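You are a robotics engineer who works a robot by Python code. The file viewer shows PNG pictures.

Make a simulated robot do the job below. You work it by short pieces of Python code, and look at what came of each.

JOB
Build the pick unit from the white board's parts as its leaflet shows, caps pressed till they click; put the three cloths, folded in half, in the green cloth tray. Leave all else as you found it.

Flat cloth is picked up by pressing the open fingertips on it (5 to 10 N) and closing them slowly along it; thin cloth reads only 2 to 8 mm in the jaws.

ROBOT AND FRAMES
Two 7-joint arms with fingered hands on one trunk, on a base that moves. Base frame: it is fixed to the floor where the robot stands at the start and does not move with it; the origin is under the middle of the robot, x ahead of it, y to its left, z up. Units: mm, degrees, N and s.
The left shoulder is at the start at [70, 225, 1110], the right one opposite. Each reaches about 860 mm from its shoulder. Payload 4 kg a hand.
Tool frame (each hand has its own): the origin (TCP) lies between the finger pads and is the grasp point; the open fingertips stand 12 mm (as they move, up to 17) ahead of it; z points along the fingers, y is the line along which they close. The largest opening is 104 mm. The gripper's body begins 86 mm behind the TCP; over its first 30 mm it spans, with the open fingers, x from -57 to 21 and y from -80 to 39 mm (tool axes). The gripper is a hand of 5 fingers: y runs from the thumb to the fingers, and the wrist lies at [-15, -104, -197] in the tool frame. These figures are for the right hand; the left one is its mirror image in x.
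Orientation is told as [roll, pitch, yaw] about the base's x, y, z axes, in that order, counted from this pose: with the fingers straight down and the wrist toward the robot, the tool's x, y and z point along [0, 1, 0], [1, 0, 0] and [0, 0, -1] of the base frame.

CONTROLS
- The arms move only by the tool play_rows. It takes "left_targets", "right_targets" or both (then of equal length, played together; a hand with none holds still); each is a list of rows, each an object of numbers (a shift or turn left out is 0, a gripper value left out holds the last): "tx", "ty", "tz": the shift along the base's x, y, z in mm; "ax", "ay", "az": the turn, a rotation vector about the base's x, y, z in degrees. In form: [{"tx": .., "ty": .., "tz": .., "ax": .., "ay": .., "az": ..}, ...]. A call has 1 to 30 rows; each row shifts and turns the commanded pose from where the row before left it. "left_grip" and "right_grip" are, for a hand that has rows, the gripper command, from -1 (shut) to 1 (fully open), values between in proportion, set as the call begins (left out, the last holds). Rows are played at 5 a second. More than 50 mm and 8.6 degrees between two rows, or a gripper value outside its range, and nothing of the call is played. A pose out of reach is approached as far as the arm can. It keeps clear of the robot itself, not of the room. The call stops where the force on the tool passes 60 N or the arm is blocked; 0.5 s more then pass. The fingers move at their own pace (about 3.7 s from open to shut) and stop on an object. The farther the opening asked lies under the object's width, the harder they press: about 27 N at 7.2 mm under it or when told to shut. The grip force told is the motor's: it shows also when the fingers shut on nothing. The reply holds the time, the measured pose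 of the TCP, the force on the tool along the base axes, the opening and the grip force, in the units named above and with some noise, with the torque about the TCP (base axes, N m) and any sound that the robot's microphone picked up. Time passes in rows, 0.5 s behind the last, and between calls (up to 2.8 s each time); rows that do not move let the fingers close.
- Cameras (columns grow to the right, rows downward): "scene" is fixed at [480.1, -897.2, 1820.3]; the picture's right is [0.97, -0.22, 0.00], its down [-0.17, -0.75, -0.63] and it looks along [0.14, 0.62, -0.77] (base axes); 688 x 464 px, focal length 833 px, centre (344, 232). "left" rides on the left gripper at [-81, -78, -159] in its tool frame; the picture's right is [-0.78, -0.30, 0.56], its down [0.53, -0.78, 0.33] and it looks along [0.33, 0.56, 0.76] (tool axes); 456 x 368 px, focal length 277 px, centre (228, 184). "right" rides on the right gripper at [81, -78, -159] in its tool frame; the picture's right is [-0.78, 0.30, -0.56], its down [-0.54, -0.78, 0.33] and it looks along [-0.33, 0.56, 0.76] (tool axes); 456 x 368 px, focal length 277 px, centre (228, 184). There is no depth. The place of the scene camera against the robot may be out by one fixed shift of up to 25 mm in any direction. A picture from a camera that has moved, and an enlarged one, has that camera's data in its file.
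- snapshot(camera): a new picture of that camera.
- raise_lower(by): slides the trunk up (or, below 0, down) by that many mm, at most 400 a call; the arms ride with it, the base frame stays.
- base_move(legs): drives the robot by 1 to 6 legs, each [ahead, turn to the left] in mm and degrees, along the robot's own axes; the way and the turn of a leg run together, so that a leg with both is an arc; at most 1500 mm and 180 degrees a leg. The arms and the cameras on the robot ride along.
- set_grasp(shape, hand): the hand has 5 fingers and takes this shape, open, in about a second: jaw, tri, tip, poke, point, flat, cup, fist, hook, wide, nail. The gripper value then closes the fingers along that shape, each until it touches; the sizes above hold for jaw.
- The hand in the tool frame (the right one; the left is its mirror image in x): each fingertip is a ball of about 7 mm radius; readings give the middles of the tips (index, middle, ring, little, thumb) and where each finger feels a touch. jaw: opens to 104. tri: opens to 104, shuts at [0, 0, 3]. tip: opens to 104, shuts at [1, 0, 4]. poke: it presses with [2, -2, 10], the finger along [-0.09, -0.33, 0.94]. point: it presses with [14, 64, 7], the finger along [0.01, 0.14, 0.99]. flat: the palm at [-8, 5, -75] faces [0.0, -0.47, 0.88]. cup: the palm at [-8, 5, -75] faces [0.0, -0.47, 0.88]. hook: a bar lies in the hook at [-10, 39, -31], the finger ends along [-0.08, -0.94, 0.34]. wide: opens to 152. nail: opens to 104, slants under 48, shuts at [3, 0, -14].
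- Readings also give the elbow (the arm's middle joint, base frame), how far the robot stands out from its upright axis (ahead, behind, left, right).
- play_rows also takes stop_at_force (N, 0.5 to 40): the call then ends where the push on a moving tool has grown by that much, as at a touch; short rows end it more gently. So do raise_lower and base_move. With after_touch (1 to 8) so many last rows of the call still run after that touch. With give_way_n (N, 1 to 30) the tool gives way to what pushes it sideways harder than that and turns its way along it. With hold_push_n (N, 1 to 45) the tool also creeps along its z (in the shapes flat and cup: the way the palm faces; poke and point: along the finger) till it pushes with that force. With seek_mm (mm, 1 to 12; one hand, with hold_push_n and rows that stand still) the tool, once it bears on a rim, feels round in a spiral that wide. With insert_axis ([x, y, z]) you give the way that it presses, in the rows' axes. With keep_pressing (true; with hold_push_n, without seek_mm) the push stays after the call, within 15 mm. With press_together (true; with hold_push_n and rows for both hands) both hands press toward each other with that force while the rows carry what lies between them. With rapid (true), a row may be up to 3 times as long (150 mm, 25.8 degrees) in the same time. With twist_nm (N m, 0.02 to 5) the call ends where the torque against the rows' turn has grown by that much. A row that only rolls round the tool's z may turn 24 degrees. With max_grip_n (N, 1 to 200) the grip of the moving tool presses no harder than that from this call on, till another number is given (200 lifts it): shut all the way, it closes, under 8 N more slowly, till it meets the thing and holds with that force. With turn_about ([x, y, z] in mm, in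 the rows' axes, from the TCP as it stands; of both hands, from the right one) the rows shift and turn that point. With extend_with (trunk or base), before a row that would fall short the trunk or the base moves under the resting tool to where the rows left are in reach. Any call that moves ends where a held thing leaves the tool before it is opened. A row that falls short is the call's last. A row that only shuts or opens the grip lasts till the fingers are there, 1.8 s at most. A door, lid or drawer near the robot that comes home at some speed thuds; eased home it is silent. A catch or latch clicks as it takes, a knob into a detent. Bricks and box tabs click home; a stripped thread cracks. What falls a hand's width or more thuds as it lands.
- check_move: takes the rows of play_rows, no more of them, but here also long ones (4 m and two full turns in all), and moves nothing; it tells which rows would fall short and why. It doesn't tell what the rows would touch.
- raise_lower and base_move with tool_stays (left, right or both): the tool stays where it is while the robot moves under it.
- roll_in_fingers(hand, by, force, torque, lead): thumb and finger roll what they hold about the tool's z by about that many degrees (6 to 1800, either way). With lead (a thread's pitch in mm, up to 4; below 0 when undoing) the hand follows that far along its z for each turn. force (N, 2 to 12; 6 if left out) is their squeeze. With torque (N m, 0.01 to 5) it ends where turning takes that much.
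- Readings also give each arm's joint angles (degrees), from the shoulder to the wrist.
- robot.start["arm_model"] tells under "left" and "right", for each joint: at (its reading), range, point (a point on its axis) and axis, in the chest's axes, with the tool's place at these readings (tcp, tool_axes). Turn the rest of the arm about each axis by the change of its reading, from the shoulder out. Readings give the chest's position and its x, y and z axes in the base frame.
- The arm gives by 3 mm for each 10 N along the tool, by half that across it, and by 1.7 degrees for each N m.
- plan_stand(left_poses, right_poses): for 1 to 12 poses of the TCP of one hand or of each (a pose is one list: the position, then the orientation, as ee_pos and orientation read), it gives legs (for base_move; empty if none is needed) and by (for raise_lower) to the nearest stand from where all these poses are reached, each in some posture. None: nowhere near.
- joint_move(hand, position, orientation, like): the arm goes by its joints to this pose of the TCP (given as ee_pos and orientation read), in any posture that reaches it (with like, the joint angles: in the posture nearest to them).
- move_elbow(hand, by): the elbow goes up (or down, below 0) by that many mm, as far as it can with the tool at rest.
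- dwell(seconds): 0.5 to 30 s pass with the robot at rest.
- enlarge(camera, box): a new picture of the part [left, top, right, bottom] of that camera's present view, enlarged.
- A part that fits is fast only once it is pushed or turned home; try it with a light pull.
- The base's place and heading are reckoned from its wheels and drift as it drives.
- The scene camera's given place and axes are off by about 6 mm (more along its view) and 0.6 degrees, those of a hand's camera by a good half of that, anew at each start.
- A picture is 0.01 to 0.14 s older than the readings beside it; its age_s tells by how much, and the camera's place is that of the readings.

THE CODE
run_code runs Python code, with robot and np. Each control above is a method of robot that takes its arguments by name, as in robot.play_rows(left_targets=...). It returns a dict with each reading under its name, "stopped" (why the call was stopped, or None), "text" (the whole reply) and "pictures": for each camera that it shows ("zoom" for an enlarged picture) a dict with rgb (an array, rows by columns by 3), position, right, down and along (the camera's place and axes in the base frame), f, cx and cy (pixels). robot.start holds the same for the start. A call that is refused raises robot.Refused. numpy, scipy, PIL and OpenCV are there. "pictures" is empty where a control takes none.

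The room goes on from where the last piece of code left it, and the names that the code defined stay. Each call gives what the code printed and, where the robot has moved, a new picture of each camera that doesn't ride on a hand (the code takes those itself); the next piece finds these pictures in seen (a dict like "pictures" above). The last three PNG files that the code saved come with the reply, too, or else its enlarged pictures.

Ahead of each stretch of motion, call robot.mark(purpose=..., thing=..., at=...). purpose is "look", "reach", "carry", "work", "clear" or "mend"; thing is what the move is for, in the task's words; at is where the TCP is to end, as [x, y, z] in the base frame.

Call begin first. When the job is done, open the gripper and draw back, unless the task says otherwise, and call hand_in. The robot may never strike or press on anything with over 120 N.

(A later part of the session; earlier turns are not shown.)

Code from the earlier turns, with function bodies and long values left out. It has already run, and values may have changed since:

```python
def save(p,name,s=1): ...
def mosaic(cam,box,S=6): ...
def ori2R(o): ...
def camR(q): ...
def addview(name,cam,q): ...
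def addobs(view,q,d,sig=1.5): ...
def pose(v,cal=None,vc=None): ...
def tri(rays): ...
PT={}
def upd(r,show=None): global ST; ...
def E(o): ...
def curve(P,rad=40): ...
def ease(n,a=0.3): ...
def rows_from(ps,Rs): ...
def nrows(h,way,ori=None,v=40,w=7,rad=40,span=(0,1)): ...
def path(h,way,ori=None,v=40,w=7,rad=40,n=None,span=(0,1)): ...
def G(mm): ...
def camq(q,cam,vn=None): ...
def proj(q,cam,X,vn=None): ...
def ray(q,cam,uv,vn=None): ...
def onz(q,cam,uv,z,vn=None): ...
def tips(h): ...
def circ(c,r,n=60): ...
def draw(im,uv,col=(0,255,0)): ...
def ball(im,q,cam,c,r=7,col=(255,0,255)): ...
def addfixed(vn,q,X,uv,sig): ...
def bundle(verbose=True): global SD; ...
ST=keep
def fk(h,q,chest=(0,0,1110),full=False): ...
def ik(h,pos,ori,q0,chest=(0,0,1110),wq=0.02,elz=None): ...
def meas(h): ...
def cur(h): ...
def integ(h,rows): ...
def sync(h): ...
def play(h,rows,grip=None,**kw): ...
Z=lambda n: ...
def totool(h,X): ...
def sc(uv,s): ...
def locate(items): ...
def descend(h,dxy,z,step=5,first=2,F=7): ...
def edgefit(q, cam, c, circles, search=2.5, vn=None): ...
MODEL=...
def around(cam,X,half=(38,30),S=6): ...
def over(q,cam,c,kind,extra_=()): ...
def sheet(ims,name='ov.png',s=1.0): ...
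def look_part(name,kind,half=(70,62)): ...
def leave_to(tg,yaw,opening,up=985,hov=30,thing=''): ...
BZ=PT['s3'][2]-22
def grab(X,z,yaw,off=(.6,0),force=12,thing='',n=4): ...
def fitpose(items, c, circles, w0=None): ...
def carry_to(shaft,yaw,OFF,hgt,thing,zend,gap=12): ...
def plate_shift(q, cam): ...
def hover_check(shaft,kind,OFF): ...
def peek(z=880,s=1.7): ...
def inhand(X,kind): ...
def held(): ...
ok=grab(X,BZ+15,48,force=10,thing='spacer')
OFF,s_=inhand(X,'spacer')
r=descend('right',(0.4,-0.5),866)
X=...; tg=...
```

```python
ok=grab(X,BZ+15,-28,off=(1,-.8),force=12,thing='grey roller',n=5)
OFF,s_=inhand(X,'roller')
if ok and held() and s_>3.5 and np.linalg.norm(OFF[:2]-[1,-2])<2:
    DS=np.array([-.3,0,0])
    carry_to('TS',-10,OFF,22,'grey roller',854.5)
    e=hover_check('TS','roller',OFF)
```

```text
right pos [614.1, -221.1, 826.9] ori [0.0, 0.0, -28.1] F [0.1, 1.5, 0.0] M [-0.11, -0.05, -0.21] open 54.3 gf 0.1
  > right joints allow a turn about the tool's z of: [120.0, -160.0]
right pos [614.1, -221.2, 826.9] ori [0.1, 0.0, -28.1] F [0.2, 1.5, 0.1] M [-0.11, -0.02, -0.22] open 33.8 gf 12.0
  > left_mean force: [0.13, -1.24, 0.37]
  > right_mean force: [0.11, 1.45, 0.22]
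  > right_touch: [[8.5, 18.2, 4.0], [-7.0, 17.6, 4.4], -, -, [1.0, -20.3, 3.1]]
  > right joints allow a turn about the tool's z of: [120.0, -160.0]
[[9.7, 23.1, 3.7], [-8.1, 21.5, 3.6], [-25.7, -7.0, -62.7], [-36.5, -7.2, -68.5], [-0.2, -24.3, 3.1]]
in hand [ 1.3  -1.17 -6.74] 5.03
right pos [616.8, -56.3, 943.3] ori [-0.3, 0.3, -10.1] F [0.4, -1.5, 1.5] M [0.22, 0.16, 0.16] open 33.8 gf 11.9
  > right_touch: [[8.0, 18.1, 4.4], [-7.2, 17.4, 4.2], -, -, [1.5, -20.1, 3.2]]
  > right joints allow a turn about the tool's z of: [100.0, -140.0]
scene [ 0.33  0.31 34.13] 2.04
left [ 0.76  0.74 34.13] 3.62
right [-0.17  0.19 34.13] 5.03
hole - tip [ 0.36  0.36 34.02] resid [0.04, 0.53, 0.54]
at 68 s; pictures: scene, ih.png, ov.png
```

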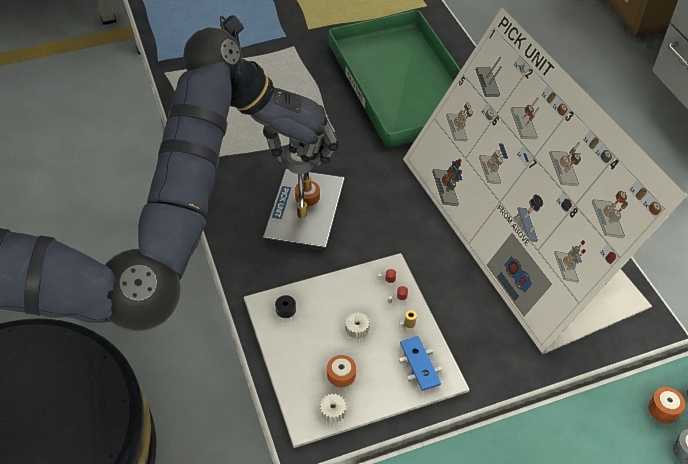

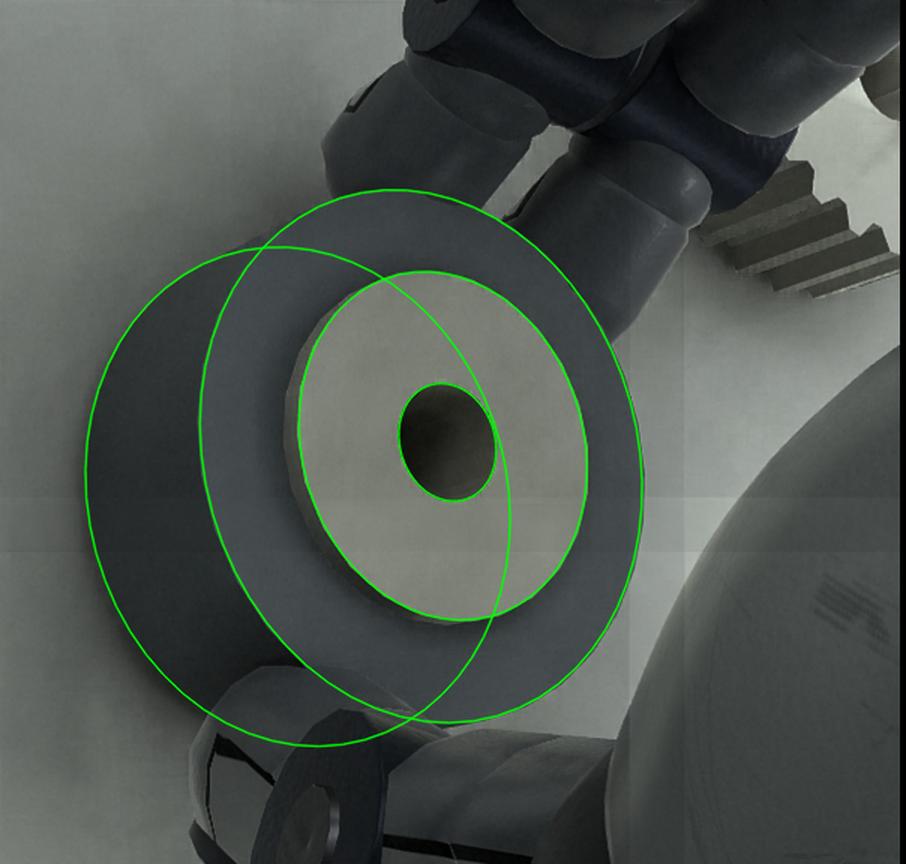

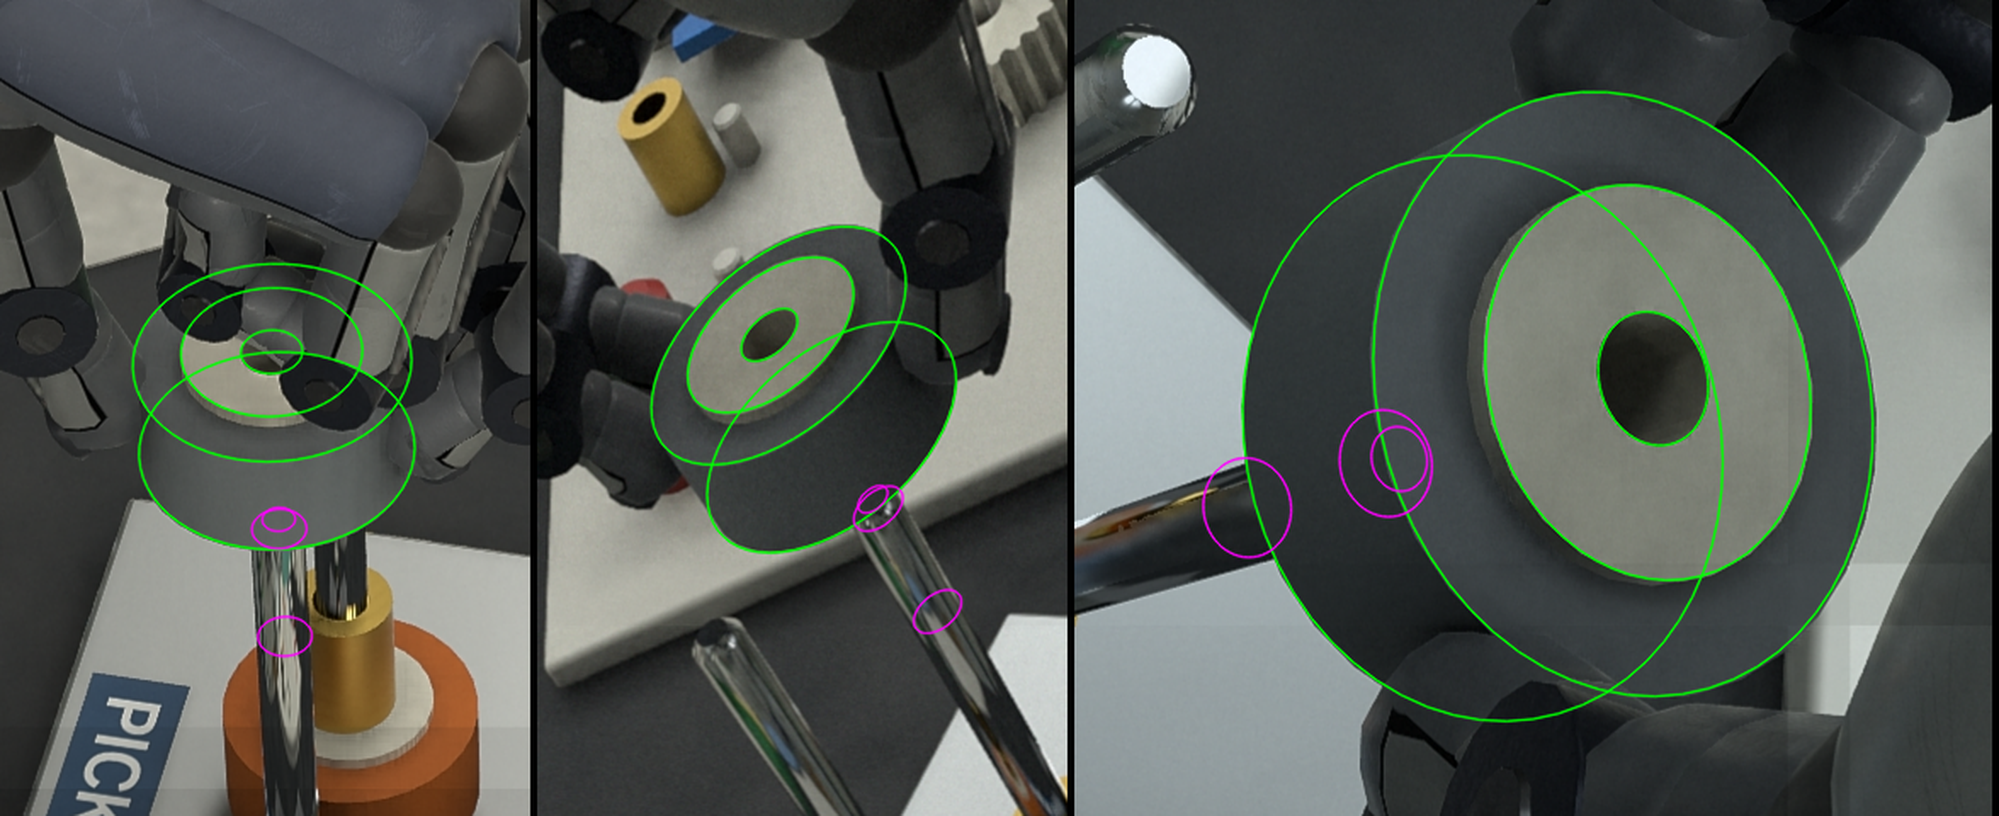

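```python
r=descend('right',(-0.3,-0.25),854.5)
peek()
if not r['stopped'] and held():
    robot.mark(purpose='clear',thing='grey roller',at=[616,-56,960])
    play('right',Z(2),G(46))
    tg=np.array([*PT['s1'][:2],BZ+19])-ori2R([0,0,-55])@[.8,-.3,0]
    leave_to(tg,-55,23,thing='spacer',hov=26)
    print(ST['right_joint angles'],ST['right_fingertips'])
    X=look_part('s1','spacer')
```

```text
right pos [616.7, -57.0, 855.4] ori [-0.3, 0.3, -10.1] F [0.0, 1.4, 0.2] M [-0.22, 0.04, -0.13] open 33.1 gf 11.6
  > right_touch: [[8.4, 18.8, 4.1], [-7.3, 17.5, 3.5], -, -, [0.4, -19.8, 2.8]]
  > right joints allow a turn about the tool's z of: [100.0, -140.0]
right pos [616.7, -57.1, 855.6] ori [-0.3, 0.3, -10.1] F [0.4, 1.0, 0.6] M [-0.24, 0.07, -0.14] open 46.7 gf 0.3
  > left_mean force: [0.26, -1.24, 0.38]
  > right_mean force: [0.19, 1.11, 0.37]
  > right joints allow a turn about the tool's z of: [100.0, -140.0]
right pos [725.0, -290.2, 856.2] ori [0.3, -0.4, -54.5] F [0.6, 0.0, 0.0] M [-0.09, 0.22, -0.06] open 33.1 gf 12.0
  > right_touch: [[8.5, 19.0, 4.0], [-7.1, 19.3, 3.0], -, -, [0.6, -19.7, 2.4]]
  > right joints allow a turn about the tool's z of: [30.0, -110.0]
[70.9, 22.8, -59.4, 56.4, 25.7, -91.1, 78.3] [[8.6, 24.5, 3.4], [-9.2, 22.5, 3.4], [-25.5, -4.0, -65.4], [-37.5, -5.8, -70.6], [-0.2, -24.1, 2.8]]
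s1 seen at [ 722.04 -288.05  833.75] expected [ 724.99 -289.17  833.75] score 1.02 tool [-1.28 -3.63 22.41]
at 77 s; pictures: scene, pk.png, ov.png
```

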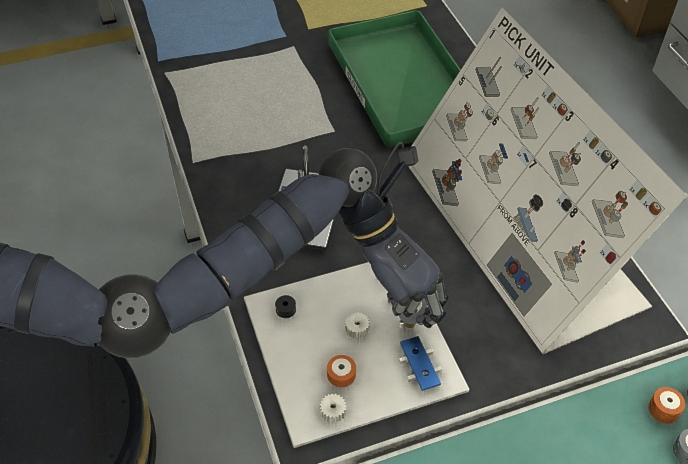

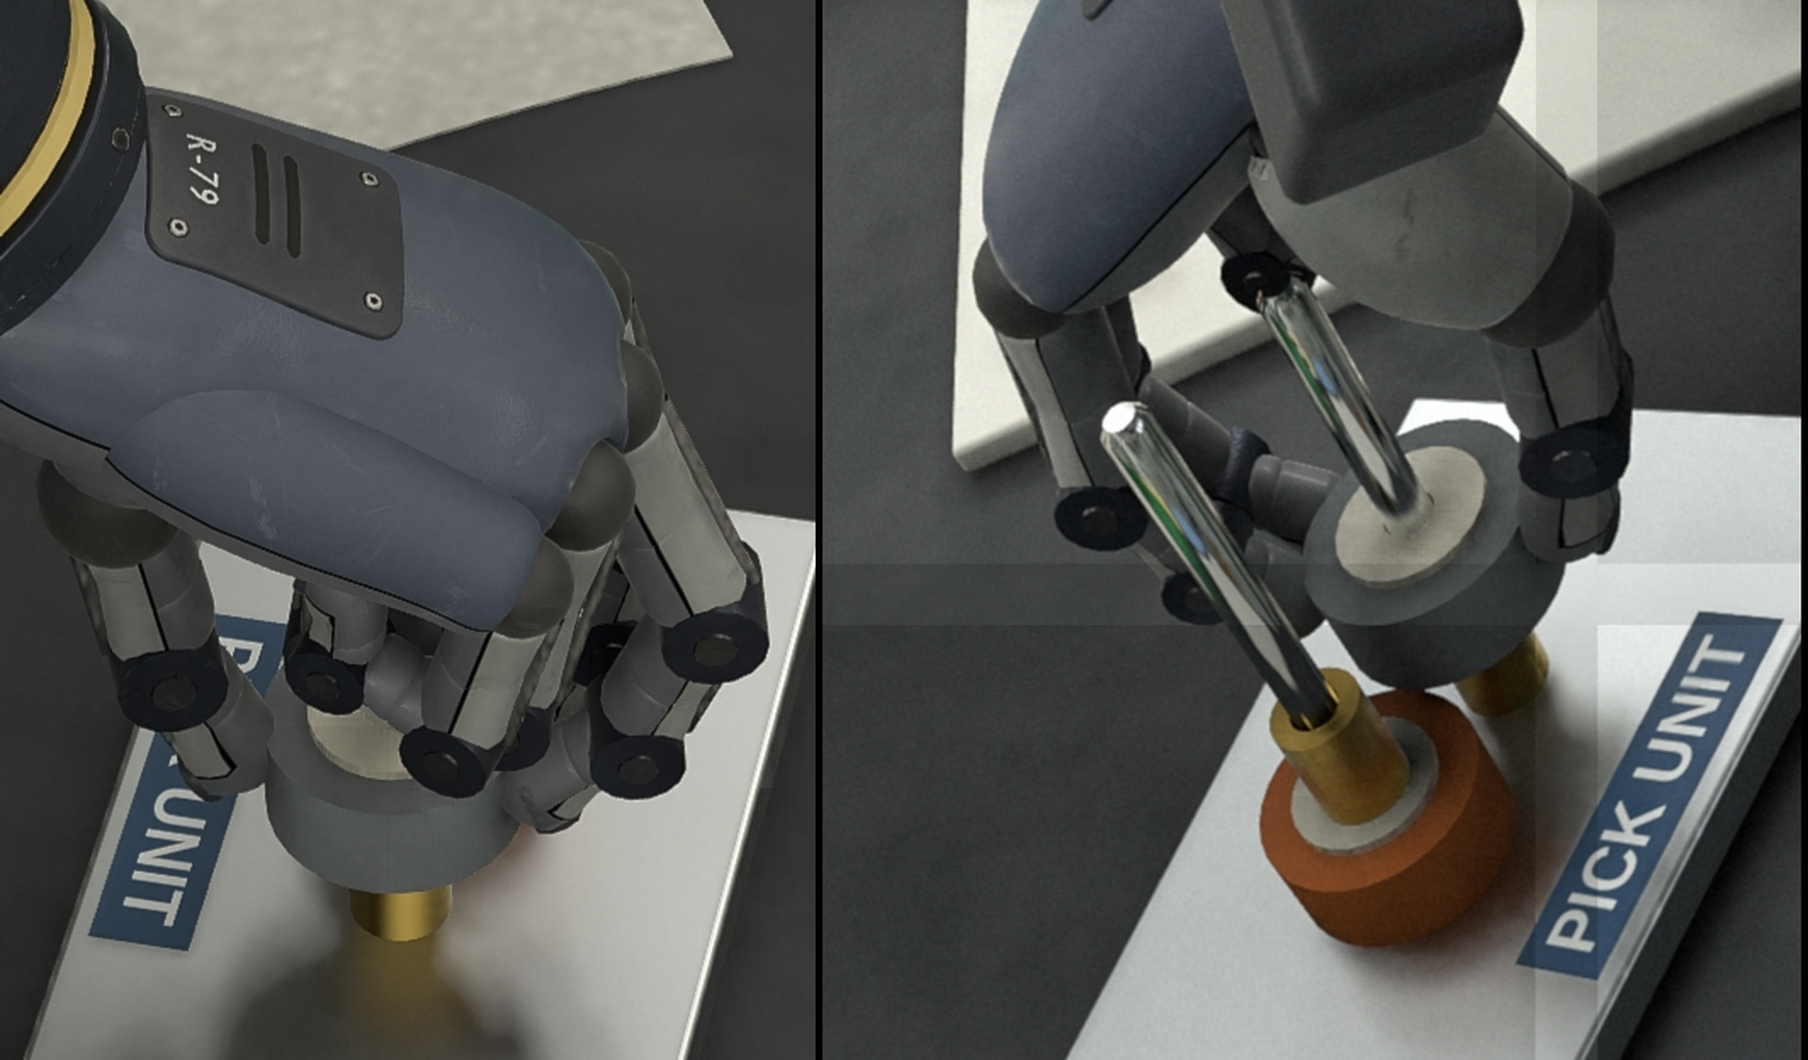

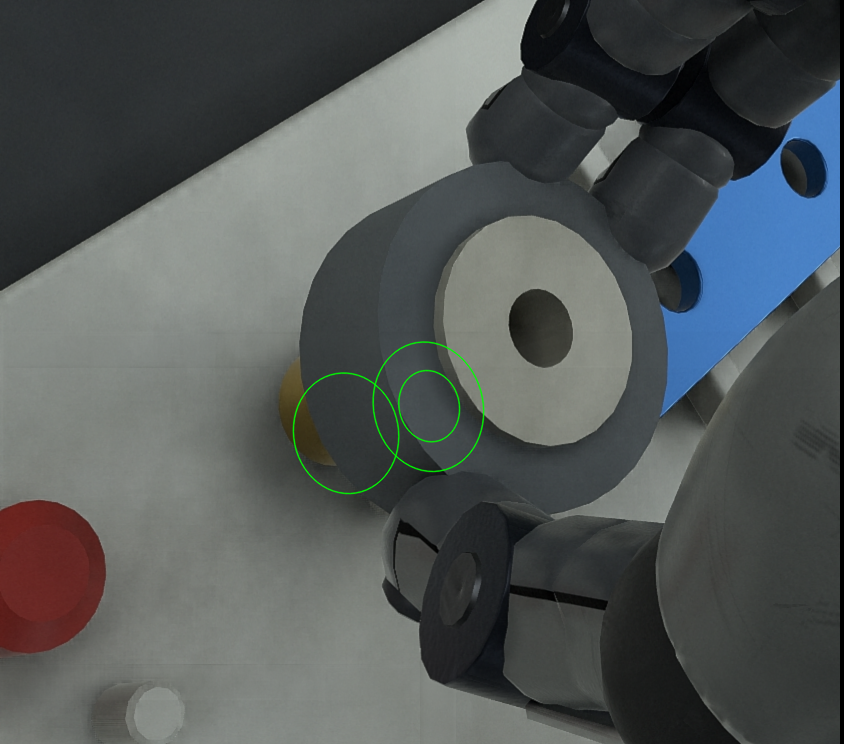

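```python
def fit3(q,cam,c,circles,dz=(-8,8)):
    p,_=camq(q,cam);best=None
    for z in np.arange(dz[0],dz[1]+.1,2):
        c2=p+(c-p)*(c[2]+z-p[2])/(c[2]-p[2]);X,s_=edgefit(q,cam,c2,circles,search=.8)
        if best is None or s_>best[1]: best=(X,s_)
    return best
q=around('right',PT['s1'],(70,62))
c=onz(q,'right',(541,328),858)
Xh,s_=fit3(q,'right',c,[(4.4,0),(13,0),(20,-2)]);OFF=totool('right',Xh);print(Xh,OFF,s_)
qs=around('scene',Xh-[0,0,15],(40,40))
sheet([over(q,'right',Xh,'roller'),over(qs,'scene',Xh,'roller',[(PT['s1'],8),(PT['s1']-[0,0,22],8)])],s=1.4)
peek()
```

```text
[ 726.24 -289.86  860.  ] [ 1.23  0.47 -3.79] 6.361004829406738
at 77 s; pictures: ov.png, pk.png
```

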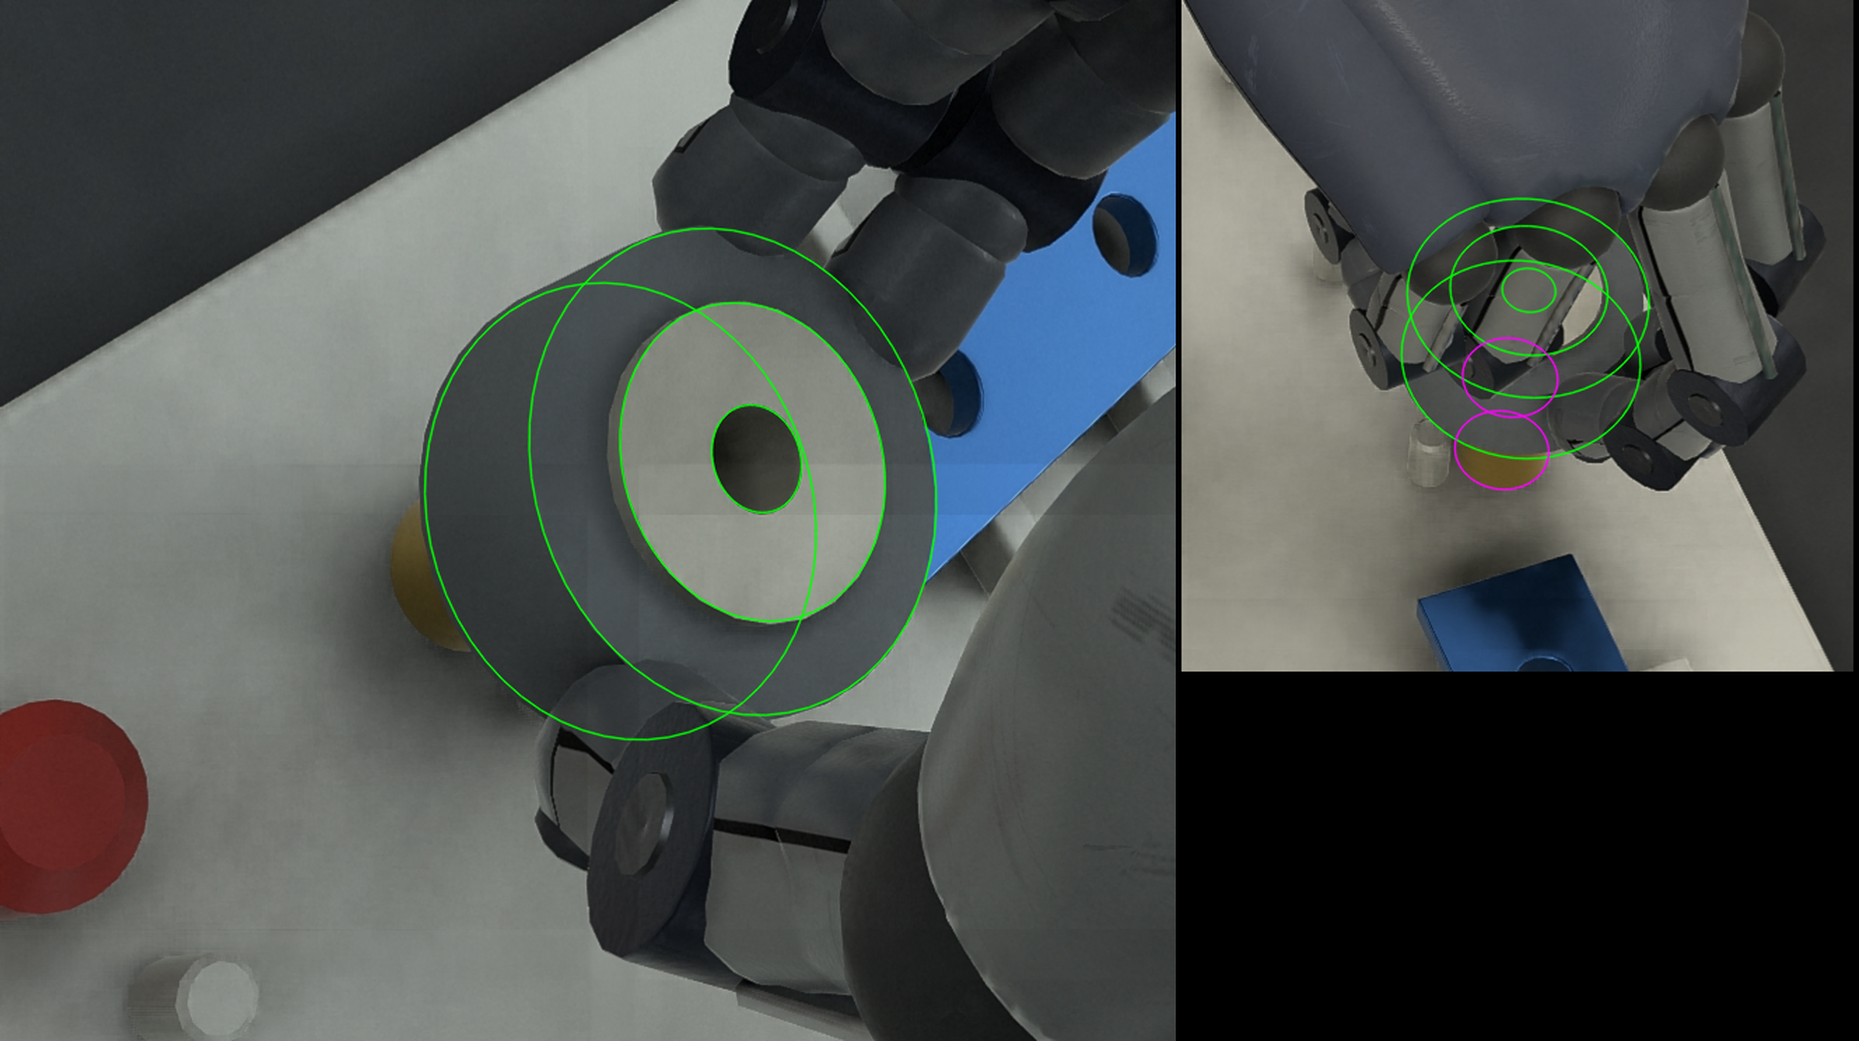

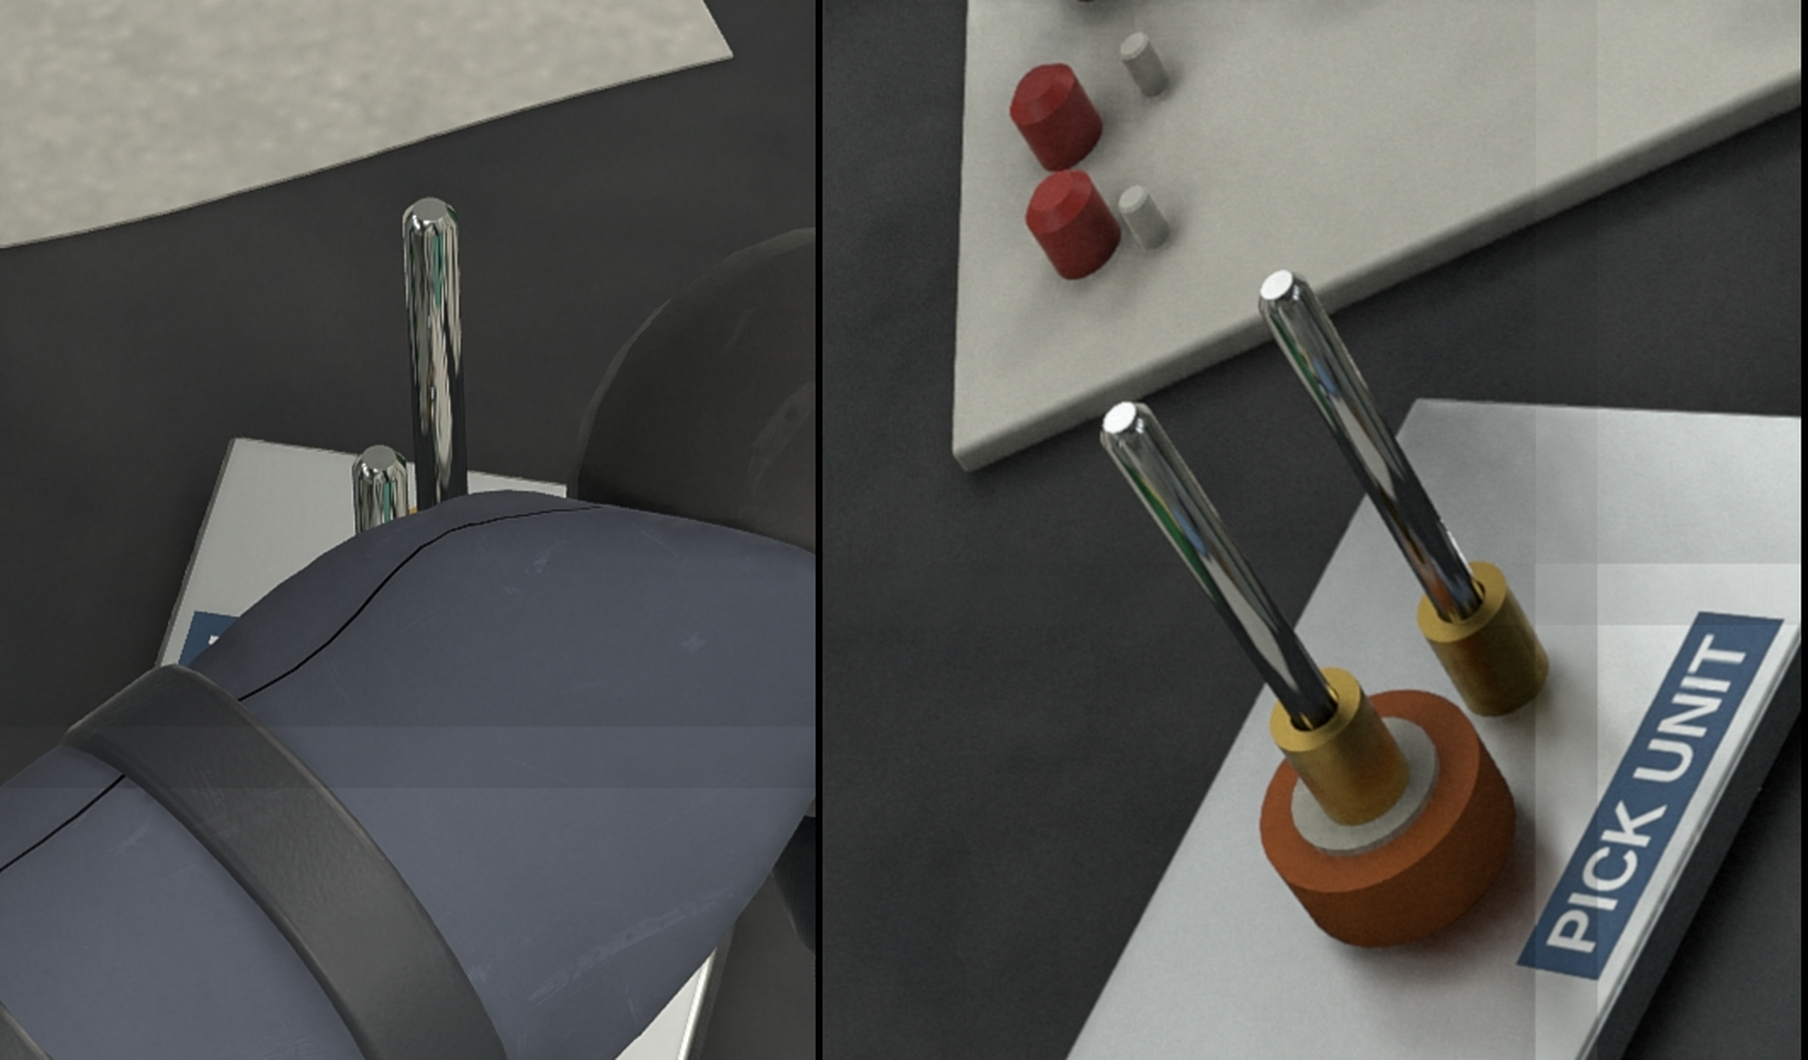

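```python
def carry_to(shaft,yaw,OFF,hgt,thing,zend,gap=12,purpose='carry',roll=(0,0)):
    p,_=cur('right');o=[roll[0],roll[1],yaw];Rt=ori2R(o)
    tg=PT[shaft]+DS+[0,0,gap+hgt+OFF[2]]-Rt@[OFF[0],OFF[1],0]
    top=max(tg[2]+30,985);d=(p-tg)*[1,1,0];d/=np.linalg.norm(d)
    way=[p+[0,0,70],np.r_[(tg+d*90)[:2],top],np.r_[tg[:2],top],tg]
    rows=path('right',way,o,v=46,rad=40,span=(.12,.85))
    c=robot.check_move(right_targets=rows)['text'];assert c.startswith('every row'),c
    robot.mark(purpose=purpose,thing=thing,at=[tg[0],tg[1],zend])
    return play('right',rows)
DS=np.array([-.5,0,0])
carry_to('TS',-10,OFF,22,'grey roller',857.5,purpose='mend')
e=hover_check('TS','roller',OFF)
```

```text
right pos [614.0, -56.0, 945.7] ori [-0.3, 0.3, -10.5] F [0.5, 1.6, 1.6] M [-0.09, 0.17, -0.18] open 33.1 gf 12.4
  > right_touch: [[7.5, 19.0, 4.0], [-7.4, 19.3, 2.9], -, -, [-0.1, -18.1, 3.1]]
  > right joints allow a turn about the tool's z of: [100.0, -140.0]
scene [-1.29  1.91 33.57] 2.06
left [-0.09 -0.34 33.57] 3.76
right [-1.08  0.36 33.57] 5.15
hole - tip [-1.23  1.02 34.59] resid [0.23, 0.48, 0.25]
at 80 s; pictures: scene, ov.png
```

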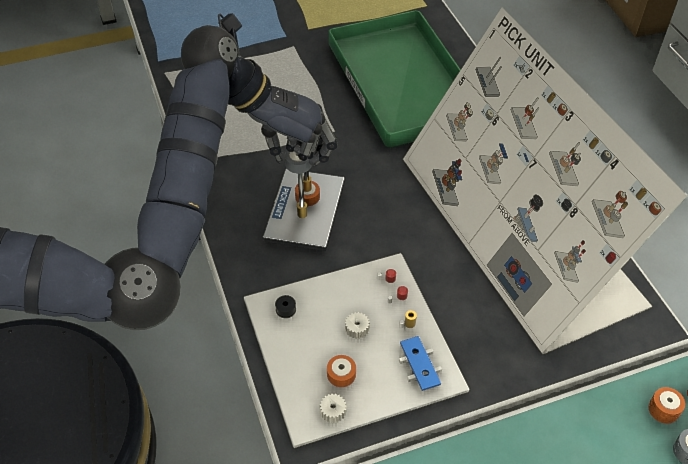

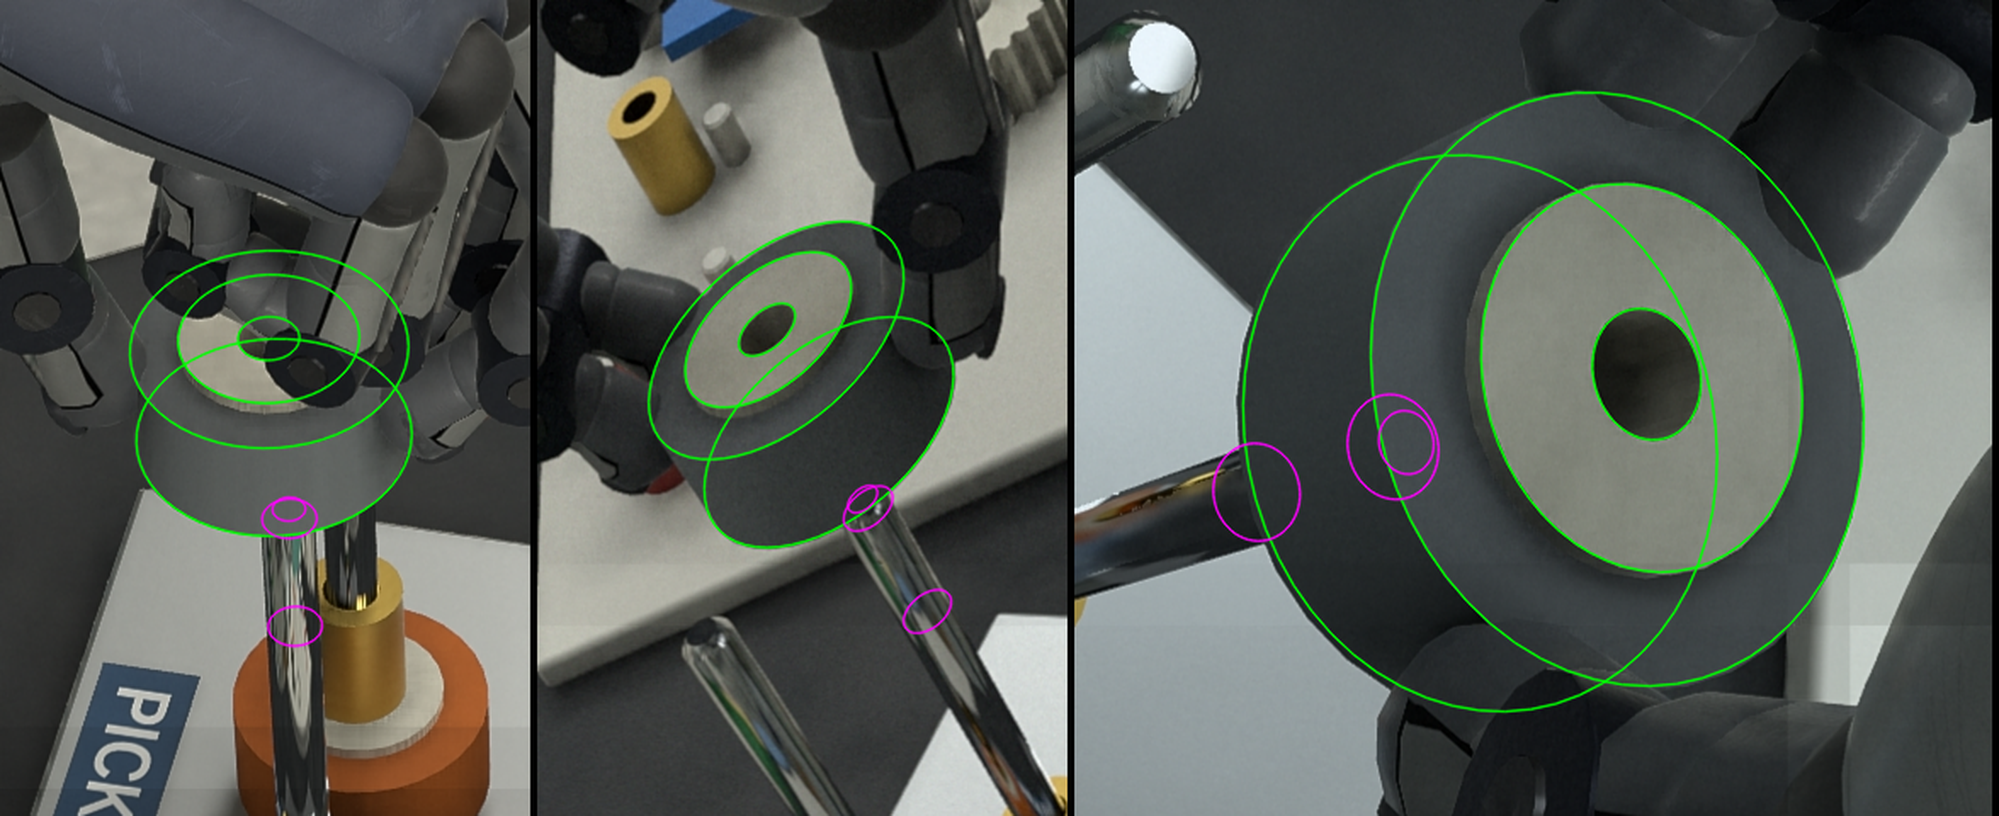

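```python
r=descend('right',(1.25,-0.95),856.3)
if not r['stopped'] and held():
    robot.mark(purpose='clear',thing='grey roller',at=[616,-56,960])
    play('right',Z(2),G(46))
    tg=np.array([*PT['s1'][:2],BZ+19])-ori2R([0,0,-55])@[.8,-.3,0]
    leave_to(tg,-55,46,thing='spacer',hov=34)
    print(ST['right_joint angles'],ST['right_fingertips'])
    X=look_part('s1','spacer')
peek()
```

```text
right pos [615.5, -56.5, 856.5] ori [-0.3, 0.3, -10.5] F [0.8, 1.0, 1.3] M [-0.29, 0.04, -0.03] open 33.1 gf 12.8
  > right_touch: [[7.3, 18.4, 3.7], [-7.6, 18.9, 2.9], -, -, [1.0, -19.0, 3.5]]
  > right joints allow a turn about the tool's z of: [100.0, -140.0]
right pos [615.4, -56.5, 856.3] ori [-0.3, 0.3, -10.5] F [0.7, 1.4, 0.4] M [-0.29, 0.07, -0.04] open 46.4 gf 0.0
  > left_mean force: [-1.0, -1.91, -0.54]
  > right_mean force: [0.74, 1.25, 0.7]
  > right joints allow a turn about the tool's z of: [100.0, -140.0]
right pos [723.8, -290.3, 864.3] ori [0.3, -0.3, -54.5] F [-0.8, 0.9, 2.4] M [0.02, 0.25, -0.01] open 46.4 gf 0.0
  > right joints allow a turn about the tool's z of: [30.0, -110.0]
[71.5, 23.0, -59.4, 57.0, 26.1, -92.0, 78.1] [[9.3, 30.3, 4.6], [-8.9, 29.6, 3.0], [-25.2, -7.4, -55.2], [-36.7, -8.1, -62.4], [-0.6, -30.6, 3.0]]
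s1 seen at [ 726.16 -288.22  833.75] expected [ 724.99 -289.17  833.75] score 4.32 tool [ 2.96 -0.48 30.56]
at 89 s; pictures: scene, ov.png, pk.png
```

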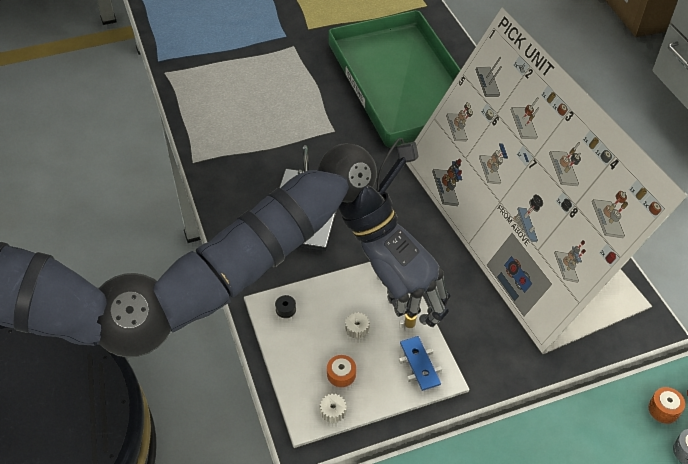

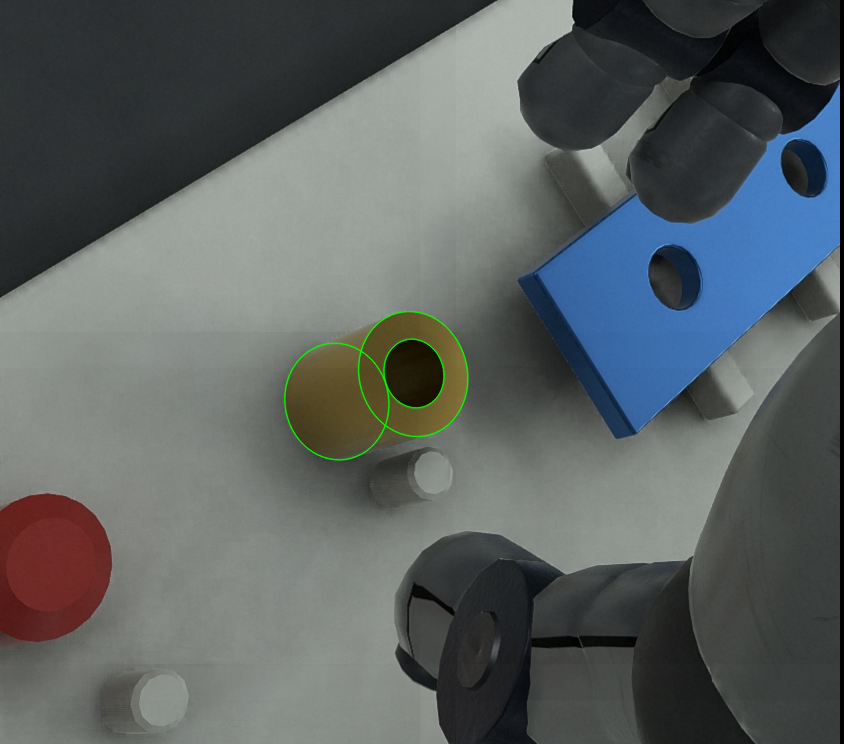

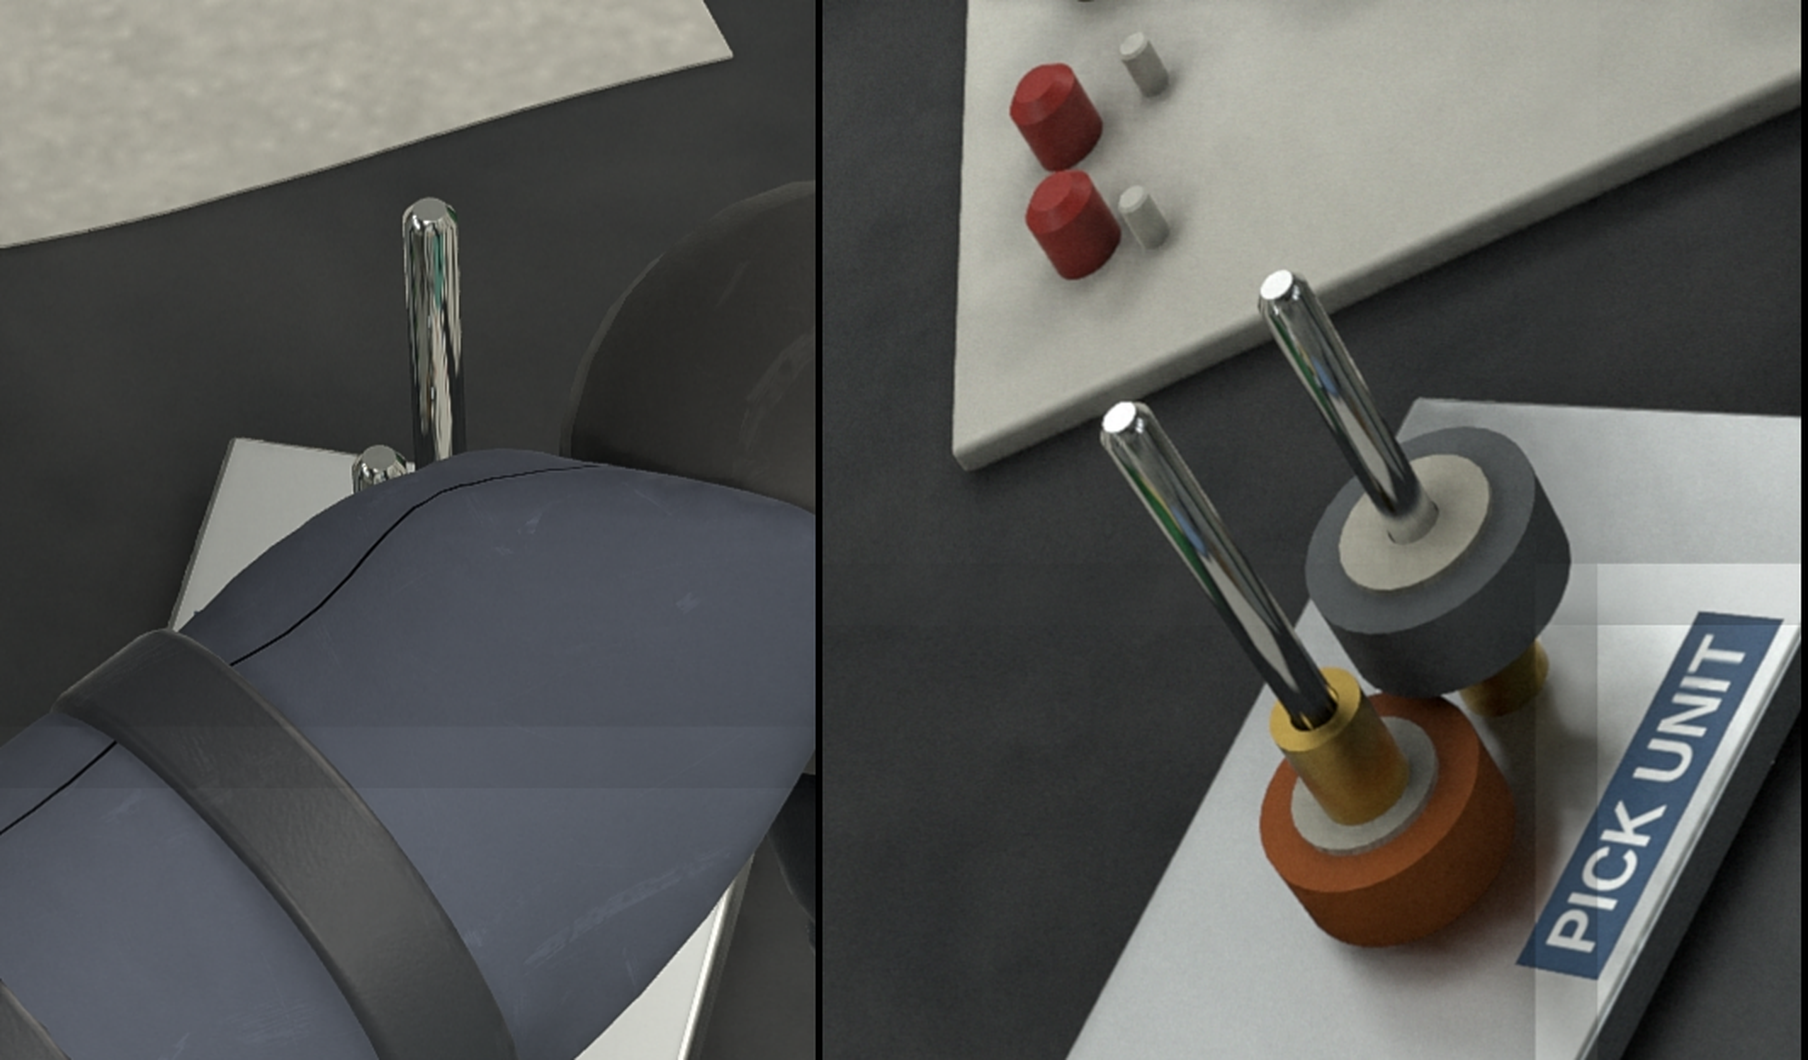

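```python
def grab(X,z,yaw,off=(.6,0),force=12,thing='',n=4,opening=None):
    tg=np.array([X[0],X[1],z])-ori2R([0,0,yaw])@[off[0],off[1],0]
    robot.mark(purpose='reach',thing=thing,at=tg.tolist())
    p,_=cur('right')
    r=play('right',path('right',[tg+[0,0,(p[2]-z)*0.65],tg],[0,0,yaw],v=7,rad=6),None if opening is None else G(opening),stop_at_force=8)
    if r['stopped'] or r.get('right_touch'): return False
    play('right',Z(n),-1,max_grip_n=force);print(ST['right_fingertips']);return True
ok=grab(X,BZ+19,-55,off=(1,-.8),force=10,thing='spacer',opening=23)
OFF,s_=inhand(X,'spacer')
if ok and held() and s_>3.5 and np.linalg.norm(OFF[:2]-[1,-1.5])<2:
    DS=np.array([0,0,0])
    carry_to('TS',-10,OFF,22,'spacer',880)
    e=hover_check('TS','spacer',OFF)
```

```text
right pos [726.4, -289.1, 830.9] ori [-0.1, 0.1, -55.0] F [1.0, 2.0, 0.6] M [-0.21, 0.24, -0.13] open 22.8 gf 0.0
  > right joints allow a turn about the tool's z of: [30.0, -110.0]
right pos [726.5, -289.1, 831.0] ori [-0.1, 0.1, -55.0] F [0.5, 1.3, 0.6] M [-0.17, 0.21, 0.0] open 9.1 gf 10.2
  > left_mean force: [0.88, -1.52, 0.8]
  > right_mean force: [0.75, 1.65, 0.78]
  > right_touch: [[5.8, 5.6, 3.7], [-6.0, 7.6, 4.1], -, -, [0.5, -6.6, 3.1]]
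  > right joints allow a turn about the tool's z of: [30.0, -110.0]
[[8.7, 10.1, 4.3], [-9.0, 9.1, 4.4], [-24.5, -6.6, -62.3], [-36.3, -7.3, -68.8], [0.0, -12.9, 1.8]]
in hand [-0.09  0.26 -2.75] 4.39
at 93 s; pictures: scene, ih.png
```

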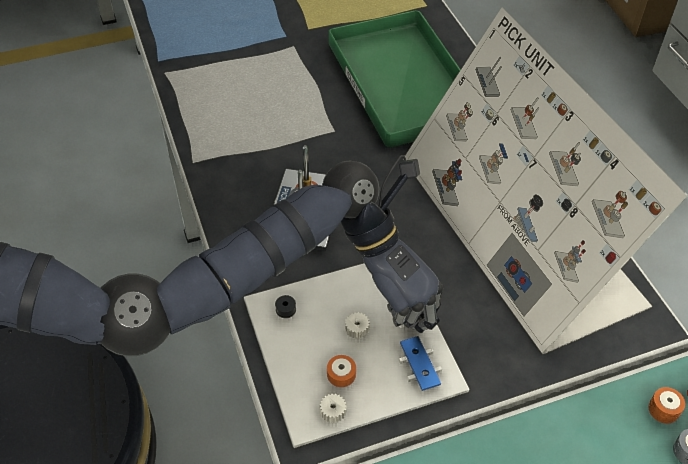

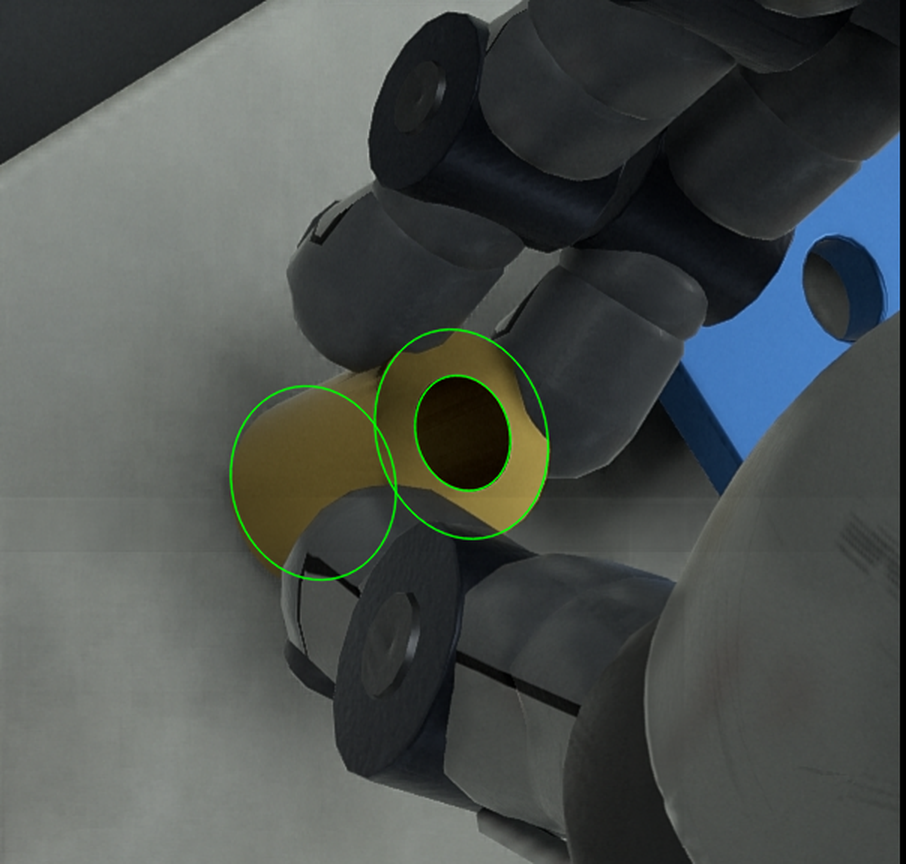

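```python
DS=np.array([0,0,0])
carry_to('TS',-10,OFF,22,'spacer',880,roll=(0.7,-2.7))
e=hover_check('TS','spacer',OFF)
```

```text
right pos [615.5, -54.9, 947.0] ori [0.4, -2.8, -10.3] F [1.3, 0.5, -1.0] M [-0.06, 0.1, 0.07] open 8.7 gf 10.1
  > right_touch: [[6.0, 5.7, 2.9], [-5.8, 6.6, 4.4], -, -, [-1.0, -7.5, 4.1]]
  > right joints allow a turn about the tool's z of: [110.0, -150.0]
scene [-0.46 -0.44 33.85] 2.15
left [ 0.33  0.21 33.85] 3.88
right [-0.59 -0.25 33.85] 5.21
hole - tip [-0.17 -0.18 33.65] resid [0.26, 0.62, 0.39]
at 96 s; pictures: scene, ov.png
```

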